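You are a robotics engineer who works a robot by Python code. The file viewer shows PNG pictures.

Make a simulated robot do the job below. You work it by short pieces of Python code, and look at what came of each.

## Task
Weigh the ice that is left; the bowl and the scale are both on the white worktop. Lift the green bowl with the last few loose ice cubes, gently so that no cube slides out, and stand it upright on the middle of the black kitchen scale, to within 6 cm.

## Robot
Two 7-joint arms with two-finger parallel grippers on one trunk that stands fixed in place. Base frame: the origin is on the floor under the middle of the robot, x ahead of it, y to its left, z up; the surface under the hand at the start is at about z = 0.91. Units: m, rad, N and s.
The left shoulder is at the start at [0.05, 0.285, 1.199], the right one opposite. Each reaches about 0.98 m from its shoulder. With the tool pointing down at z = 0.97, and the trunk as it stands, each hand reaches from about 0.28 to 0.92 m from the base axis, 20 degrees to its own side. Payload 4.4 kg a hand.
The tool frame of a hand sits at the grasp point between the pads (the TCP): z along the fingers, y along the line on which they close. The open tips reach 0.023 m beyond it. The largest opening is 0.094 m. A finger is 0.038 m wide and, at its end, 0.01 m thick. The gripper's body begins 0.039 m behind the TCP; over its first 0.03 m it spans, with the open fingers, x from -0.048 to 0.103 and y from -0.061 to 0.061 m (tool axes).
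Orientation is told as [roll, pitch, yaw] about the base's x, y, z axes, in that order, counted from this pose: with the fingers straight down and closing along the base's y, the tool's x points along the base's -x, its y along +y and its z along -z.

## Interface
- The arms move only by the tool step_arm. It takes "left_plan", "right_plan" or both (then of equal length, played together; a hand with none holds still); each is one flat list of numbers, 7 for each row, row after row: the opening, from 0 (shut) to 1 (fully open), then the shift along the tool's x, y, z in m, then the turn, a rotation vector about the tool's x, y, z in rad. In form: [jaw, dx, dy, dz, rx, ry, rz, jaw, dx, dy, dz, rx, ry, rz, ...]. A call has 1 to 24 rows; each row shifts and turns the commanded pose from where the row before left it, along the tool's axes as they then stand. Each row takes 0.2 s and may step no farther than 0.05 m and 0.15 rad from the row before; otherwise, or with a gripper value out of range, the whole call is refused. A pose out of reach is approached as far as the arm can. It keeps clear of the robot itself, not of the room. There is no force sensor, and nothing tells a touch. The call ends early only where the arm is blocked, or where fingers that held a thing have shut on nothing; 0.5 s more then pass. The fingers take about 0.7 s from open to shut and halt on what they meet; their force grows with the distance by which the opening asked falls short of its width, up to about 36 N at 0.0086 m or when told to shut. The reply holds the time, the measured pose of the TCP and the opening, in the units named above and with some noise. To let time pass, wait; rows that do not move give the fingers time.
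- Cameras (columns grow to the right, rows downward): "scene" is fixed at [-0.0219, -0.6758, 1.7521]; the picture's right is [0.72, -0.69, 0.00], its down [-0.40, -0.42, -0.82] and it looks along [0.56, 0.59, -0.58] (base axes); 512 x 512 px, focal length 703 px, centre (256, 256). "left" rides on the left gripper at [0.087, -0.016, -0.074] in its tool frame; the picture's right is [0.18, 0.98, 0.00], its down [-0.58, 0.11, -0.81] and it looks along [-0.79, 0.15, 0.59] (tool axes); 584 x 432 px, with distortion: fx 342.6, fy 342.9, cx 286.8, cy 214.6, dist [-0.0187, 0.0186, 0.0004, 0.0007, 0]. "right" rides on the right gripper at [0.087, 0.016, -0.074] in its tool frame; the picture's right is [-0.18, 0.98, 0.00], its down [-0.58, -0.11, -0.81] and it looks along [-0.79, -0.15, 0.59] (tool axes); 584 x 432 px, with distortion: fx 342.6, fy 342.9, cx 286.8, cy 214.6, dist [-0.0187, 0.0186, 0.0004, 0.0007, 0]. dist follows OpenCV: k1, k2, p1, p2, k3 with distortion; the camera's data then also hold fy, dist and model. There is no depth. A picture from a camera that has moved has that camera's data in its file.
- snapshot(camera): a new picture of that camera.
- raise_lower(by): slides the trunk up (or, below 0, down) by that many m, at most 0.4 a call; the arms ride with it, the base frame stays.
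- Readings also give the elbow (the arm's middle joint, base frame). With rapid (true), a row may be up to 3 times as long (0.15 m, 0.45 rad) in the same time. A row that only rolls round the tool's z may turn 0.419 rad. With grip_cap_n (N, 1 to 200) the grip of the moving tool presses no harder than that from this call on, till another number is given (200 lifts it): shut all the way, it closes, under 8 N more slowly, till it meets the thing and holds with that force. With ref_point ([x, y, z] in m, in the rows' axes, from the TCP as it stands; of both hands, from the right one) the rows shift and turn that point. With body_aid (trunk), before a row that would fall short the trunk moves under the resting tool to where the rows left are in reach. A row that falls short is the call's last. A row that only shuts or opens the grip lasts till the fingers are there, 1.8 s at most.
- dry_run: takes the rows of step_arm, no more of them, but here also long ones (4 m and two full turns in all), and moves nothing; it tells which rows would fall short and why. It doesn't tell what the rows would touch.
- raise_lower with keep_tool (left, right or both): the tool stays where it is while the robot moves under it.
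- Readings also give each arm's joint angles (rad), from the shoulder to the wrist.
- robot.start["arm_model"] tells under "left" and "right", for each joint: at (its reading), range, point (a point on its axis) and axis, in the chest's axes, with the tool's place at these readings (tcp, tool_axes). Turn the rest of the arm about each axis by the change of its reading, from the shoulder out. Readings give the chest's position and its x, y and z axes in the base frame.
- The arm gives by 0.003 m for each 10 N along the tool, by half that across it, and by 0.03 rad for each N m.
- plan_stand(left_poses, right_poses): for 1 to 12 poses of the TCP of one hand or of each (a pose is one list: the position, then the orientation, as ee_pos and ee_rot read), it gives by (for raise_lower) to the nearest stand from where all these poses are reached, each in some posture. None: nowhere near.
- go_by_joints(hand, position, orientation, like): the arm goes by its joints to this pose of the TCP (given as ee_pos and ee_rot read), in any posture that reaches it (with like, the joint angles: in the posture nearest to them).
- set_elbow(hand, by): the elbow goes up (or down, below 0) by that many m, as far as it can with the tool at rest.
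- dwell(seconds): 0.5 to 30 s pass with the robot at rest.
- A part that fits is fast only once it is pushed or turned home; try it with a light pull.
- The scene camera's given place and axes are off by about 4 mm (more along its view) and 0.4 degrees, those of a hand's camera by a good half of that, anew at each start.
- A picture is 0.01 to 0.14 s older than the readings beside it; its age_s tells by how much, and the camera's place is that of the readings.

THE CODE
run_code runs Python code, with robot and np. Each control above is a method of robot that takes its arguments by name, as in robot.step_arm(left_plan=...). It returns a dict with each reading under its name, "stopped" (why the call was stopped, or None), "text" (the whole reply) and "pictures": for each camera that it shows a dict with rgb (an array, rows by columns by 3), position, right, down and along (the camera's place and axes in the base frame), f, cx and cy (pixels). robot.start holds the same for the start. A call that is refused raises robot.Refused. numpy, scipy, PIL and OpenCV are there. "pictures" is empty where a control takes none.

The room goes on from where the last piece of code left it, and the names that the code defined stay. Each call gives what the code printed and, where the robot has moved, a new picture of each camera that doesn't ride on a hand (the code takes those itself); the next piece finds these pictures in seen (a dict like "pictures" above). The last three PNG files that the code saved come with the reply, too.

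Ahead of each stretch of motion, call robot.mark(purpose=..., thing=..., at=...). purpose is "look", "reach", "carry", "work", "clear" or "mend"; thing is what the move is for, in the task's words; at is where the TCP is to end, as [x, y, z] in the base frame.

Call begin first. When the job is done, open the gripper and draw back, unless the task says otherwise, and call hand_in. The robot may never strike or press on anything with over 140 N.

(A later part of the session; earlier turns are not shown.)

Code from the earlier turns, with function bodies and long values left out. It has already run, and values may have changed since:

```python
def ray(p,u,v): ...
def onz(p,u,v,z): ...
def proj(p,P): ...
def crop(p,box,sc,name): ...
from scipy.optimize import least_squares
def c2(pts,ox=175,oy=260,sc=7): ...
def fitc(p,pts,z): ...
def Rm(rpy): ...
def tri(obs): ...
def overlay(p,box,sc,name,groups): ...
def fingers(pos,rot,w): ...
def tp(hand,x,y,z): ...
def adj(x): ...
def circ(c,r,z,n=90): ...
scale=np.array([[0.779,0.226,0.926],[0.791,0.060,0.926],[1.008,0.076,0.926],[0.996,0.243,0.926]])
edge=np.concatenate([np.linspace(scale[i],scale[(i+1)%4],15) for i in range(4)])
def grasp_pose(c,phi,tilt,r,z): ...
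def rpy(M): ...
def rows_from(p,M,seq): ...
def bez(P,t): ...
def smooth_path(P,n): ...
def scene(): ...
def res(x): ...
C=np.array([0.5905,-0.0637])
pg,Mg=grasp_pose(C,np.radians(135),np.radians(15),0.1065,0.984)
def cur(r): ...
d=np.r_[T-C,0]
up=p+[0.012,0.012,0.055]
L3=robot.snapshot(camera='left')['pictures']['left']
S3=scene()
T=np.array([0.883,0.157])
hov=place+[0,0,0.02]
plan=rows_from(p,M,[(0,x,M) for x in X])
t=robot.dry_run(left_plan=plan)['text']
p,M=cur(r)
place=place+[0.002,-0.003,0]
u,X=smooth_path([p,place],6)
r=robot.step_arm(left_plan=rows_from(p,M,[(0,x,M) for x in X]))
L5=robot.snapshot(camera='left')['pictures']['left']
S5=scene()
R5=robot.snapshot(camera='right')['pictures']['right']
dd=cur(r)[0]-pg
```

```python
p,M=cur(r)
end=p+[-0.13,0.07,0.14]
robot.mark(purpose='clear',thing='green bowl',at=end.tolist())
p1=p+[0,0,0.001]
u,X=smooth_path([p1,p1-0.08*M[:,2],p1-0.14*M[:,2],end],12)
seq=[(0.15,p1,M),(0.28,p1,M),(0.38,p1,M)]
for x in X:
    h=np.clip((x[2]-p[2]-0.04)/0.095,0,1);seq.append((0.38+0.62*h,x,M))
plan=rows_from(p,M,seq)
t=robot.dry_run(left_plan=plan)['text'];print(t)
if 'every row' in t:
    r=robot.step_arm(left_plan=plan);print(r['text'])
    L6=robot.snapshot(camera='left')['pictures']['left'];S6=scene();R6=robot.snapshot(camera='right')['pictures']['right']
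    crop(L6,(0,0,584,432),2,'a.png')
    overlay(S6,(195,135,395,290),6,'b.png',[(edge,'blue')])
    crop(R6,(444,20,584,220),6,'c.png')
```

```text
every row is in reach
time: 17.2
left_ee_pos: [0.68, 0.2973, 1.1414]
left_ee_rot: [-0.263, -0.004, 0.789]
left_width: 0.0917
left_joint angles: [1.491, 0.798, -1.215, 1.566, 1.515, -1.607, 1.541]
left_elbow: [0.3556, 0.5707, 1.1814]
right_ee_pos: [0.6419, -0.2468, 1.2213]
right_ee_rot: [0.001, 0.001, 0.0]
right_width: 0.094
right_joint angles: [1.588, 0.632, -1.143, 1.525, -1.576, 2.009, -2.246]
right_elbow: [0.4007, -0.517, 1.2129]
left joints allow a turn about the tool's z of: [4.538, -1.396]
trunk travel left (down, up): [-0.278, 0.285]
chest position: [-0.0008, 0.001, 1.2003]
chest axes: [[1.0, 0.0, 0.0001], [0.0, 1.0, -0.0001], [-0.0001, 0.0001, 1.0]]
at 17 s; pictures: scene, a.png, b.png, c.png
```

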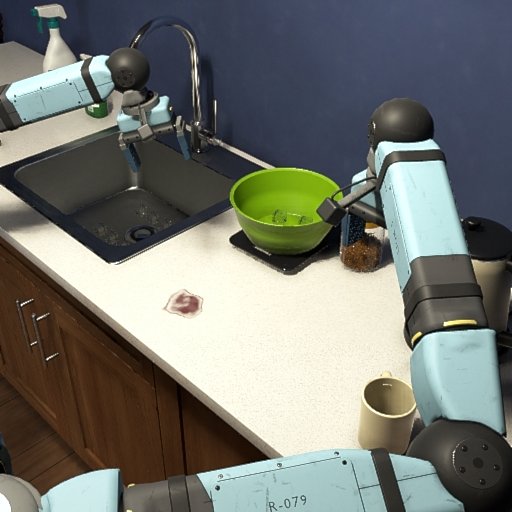

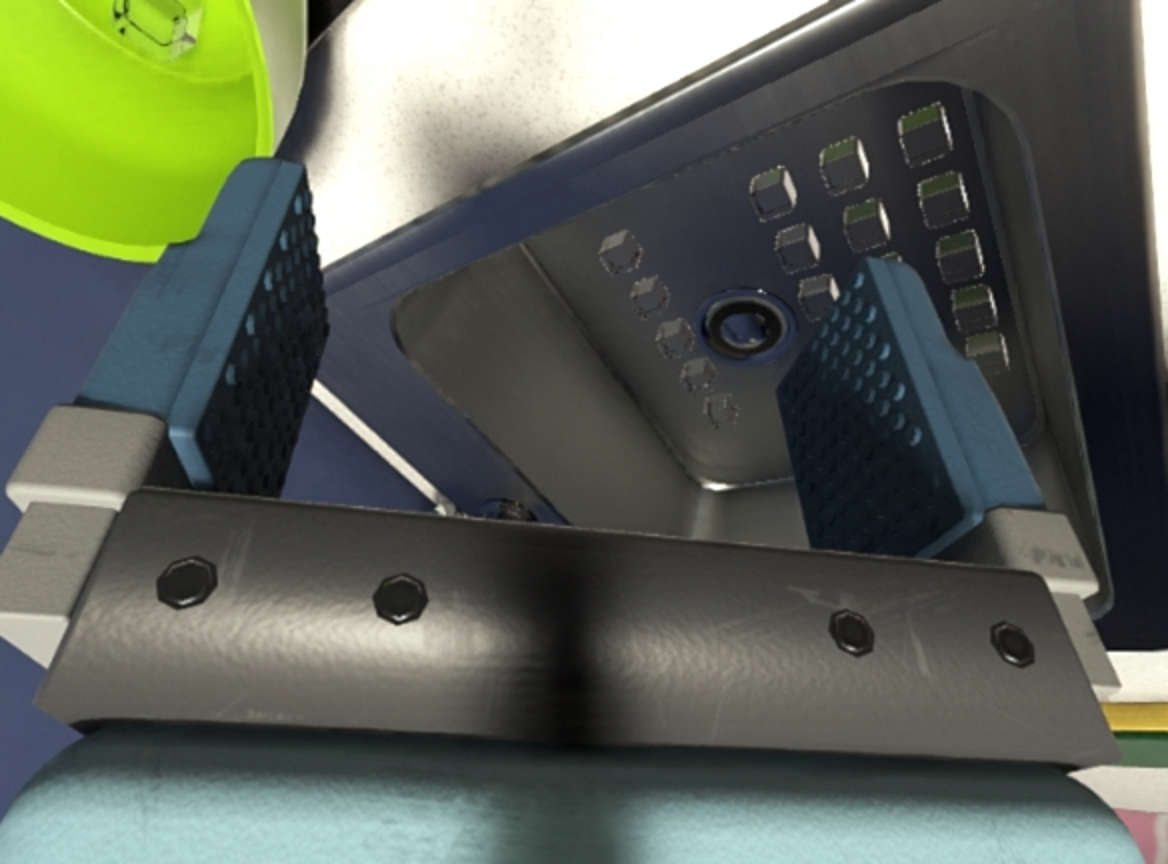

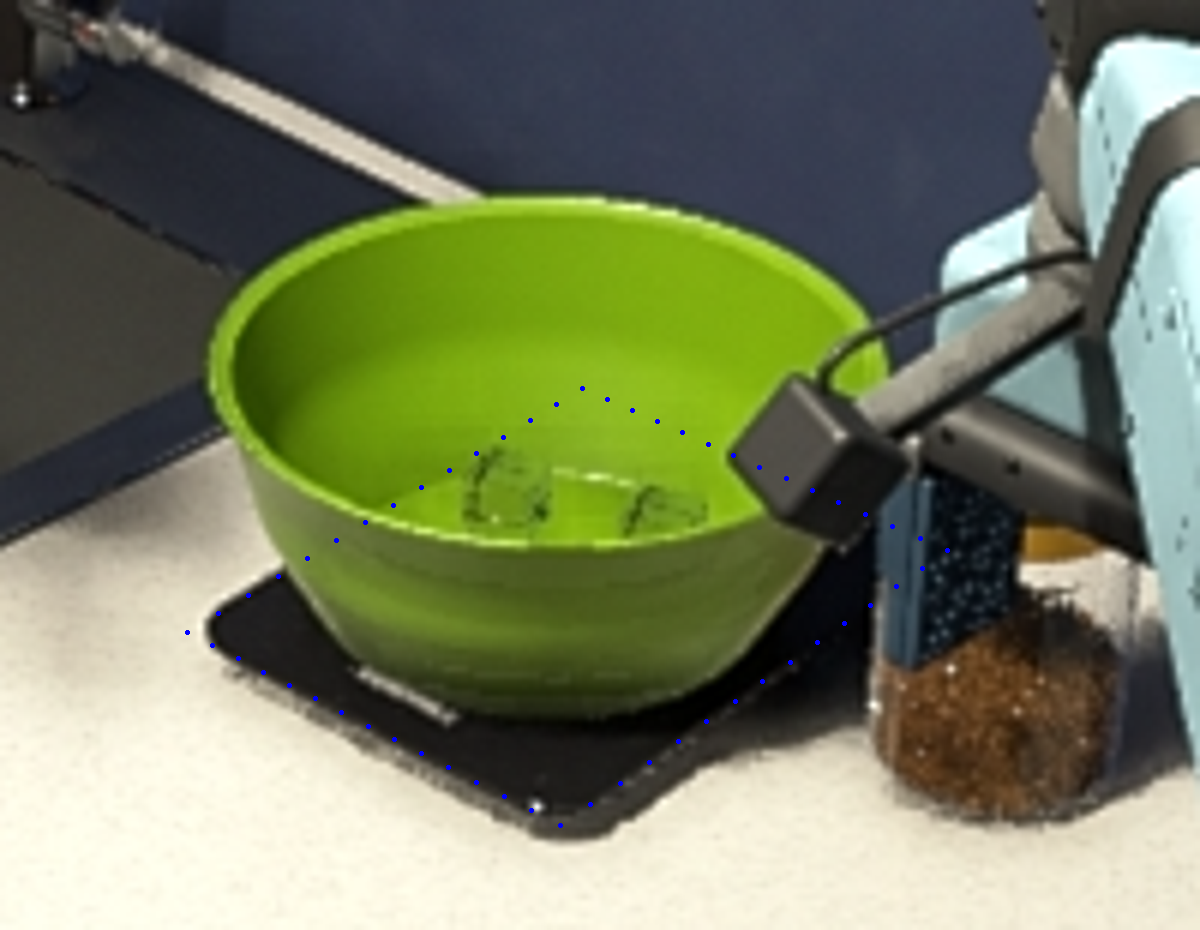

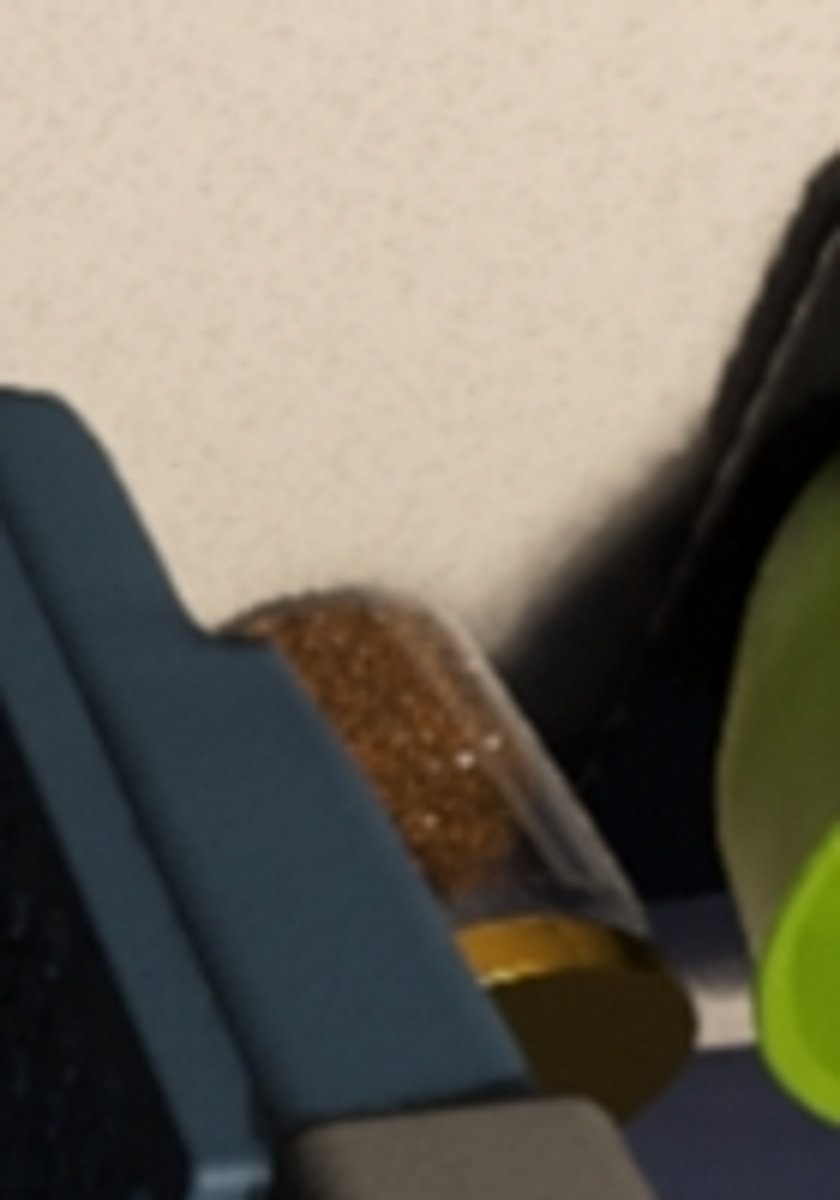

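```python
o6=c2([(208,370),(230,305),(300,255),(400,213),(540,195),(660,204),(770,245),(850,300),(889,375),(750,522),(660,542),(560,548),(450,538),(340,512),(250,455)],195,135,6)
l6=c2([(2,216),(60,243),(130,261),(273,130),(266,65),(248,3)],0,0,2)
s=least_squares(lambda x:[1000*(np.linalg.norm(onz(p,u,v,x[2])[:2]-x[:2])-x[3]) for p,pts in ((S6,o6),(L6,l6)) for u,v in pts],[0.88,0.16,1.02,0.115])
print(s.x.round(4),np.abs(s.fun).max(),scale.mean(0),np.linalg.norm(s.x[:2]-scale.mean(0)[:2]))
crop(scene(),(100,140,440,460),4,'a.png')
```

```text
[0.8809 0.1552 1.0218 0.1147] 5.076171511452843 [0.8935  0.15125 0.926  ] 0.01318986542606123
at 17 s; pictures: a.png
```

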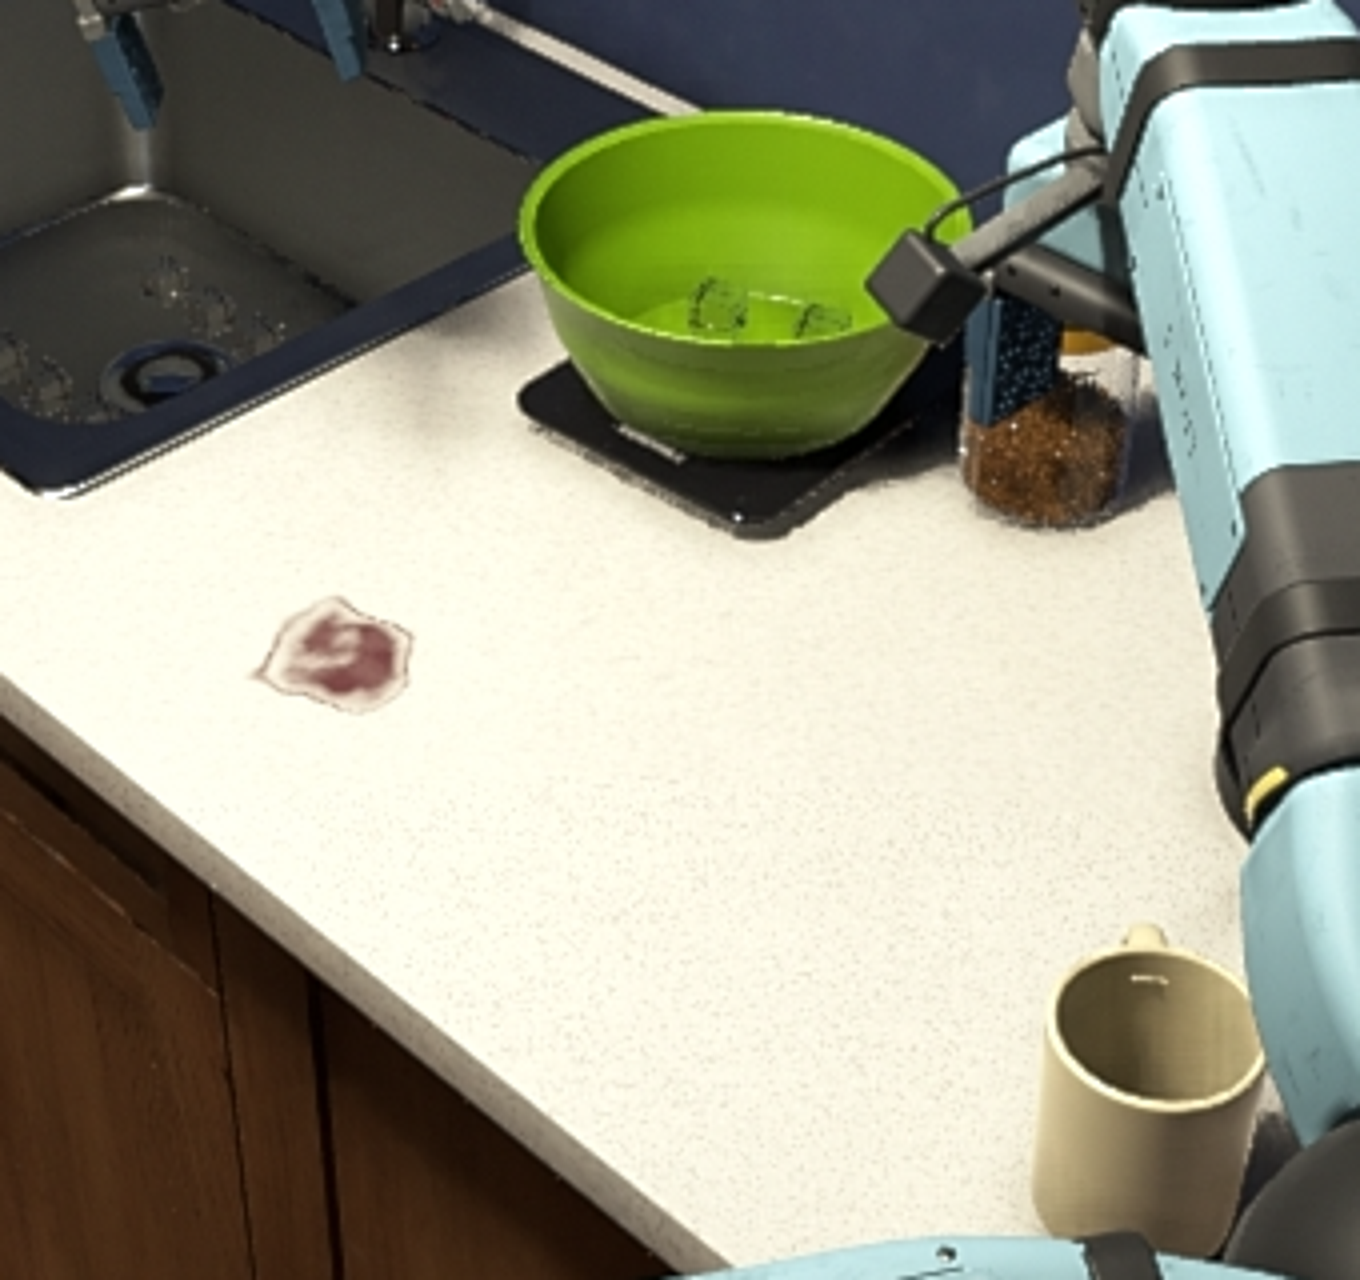

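Request:
hand_in()

```text
Handed in.
```

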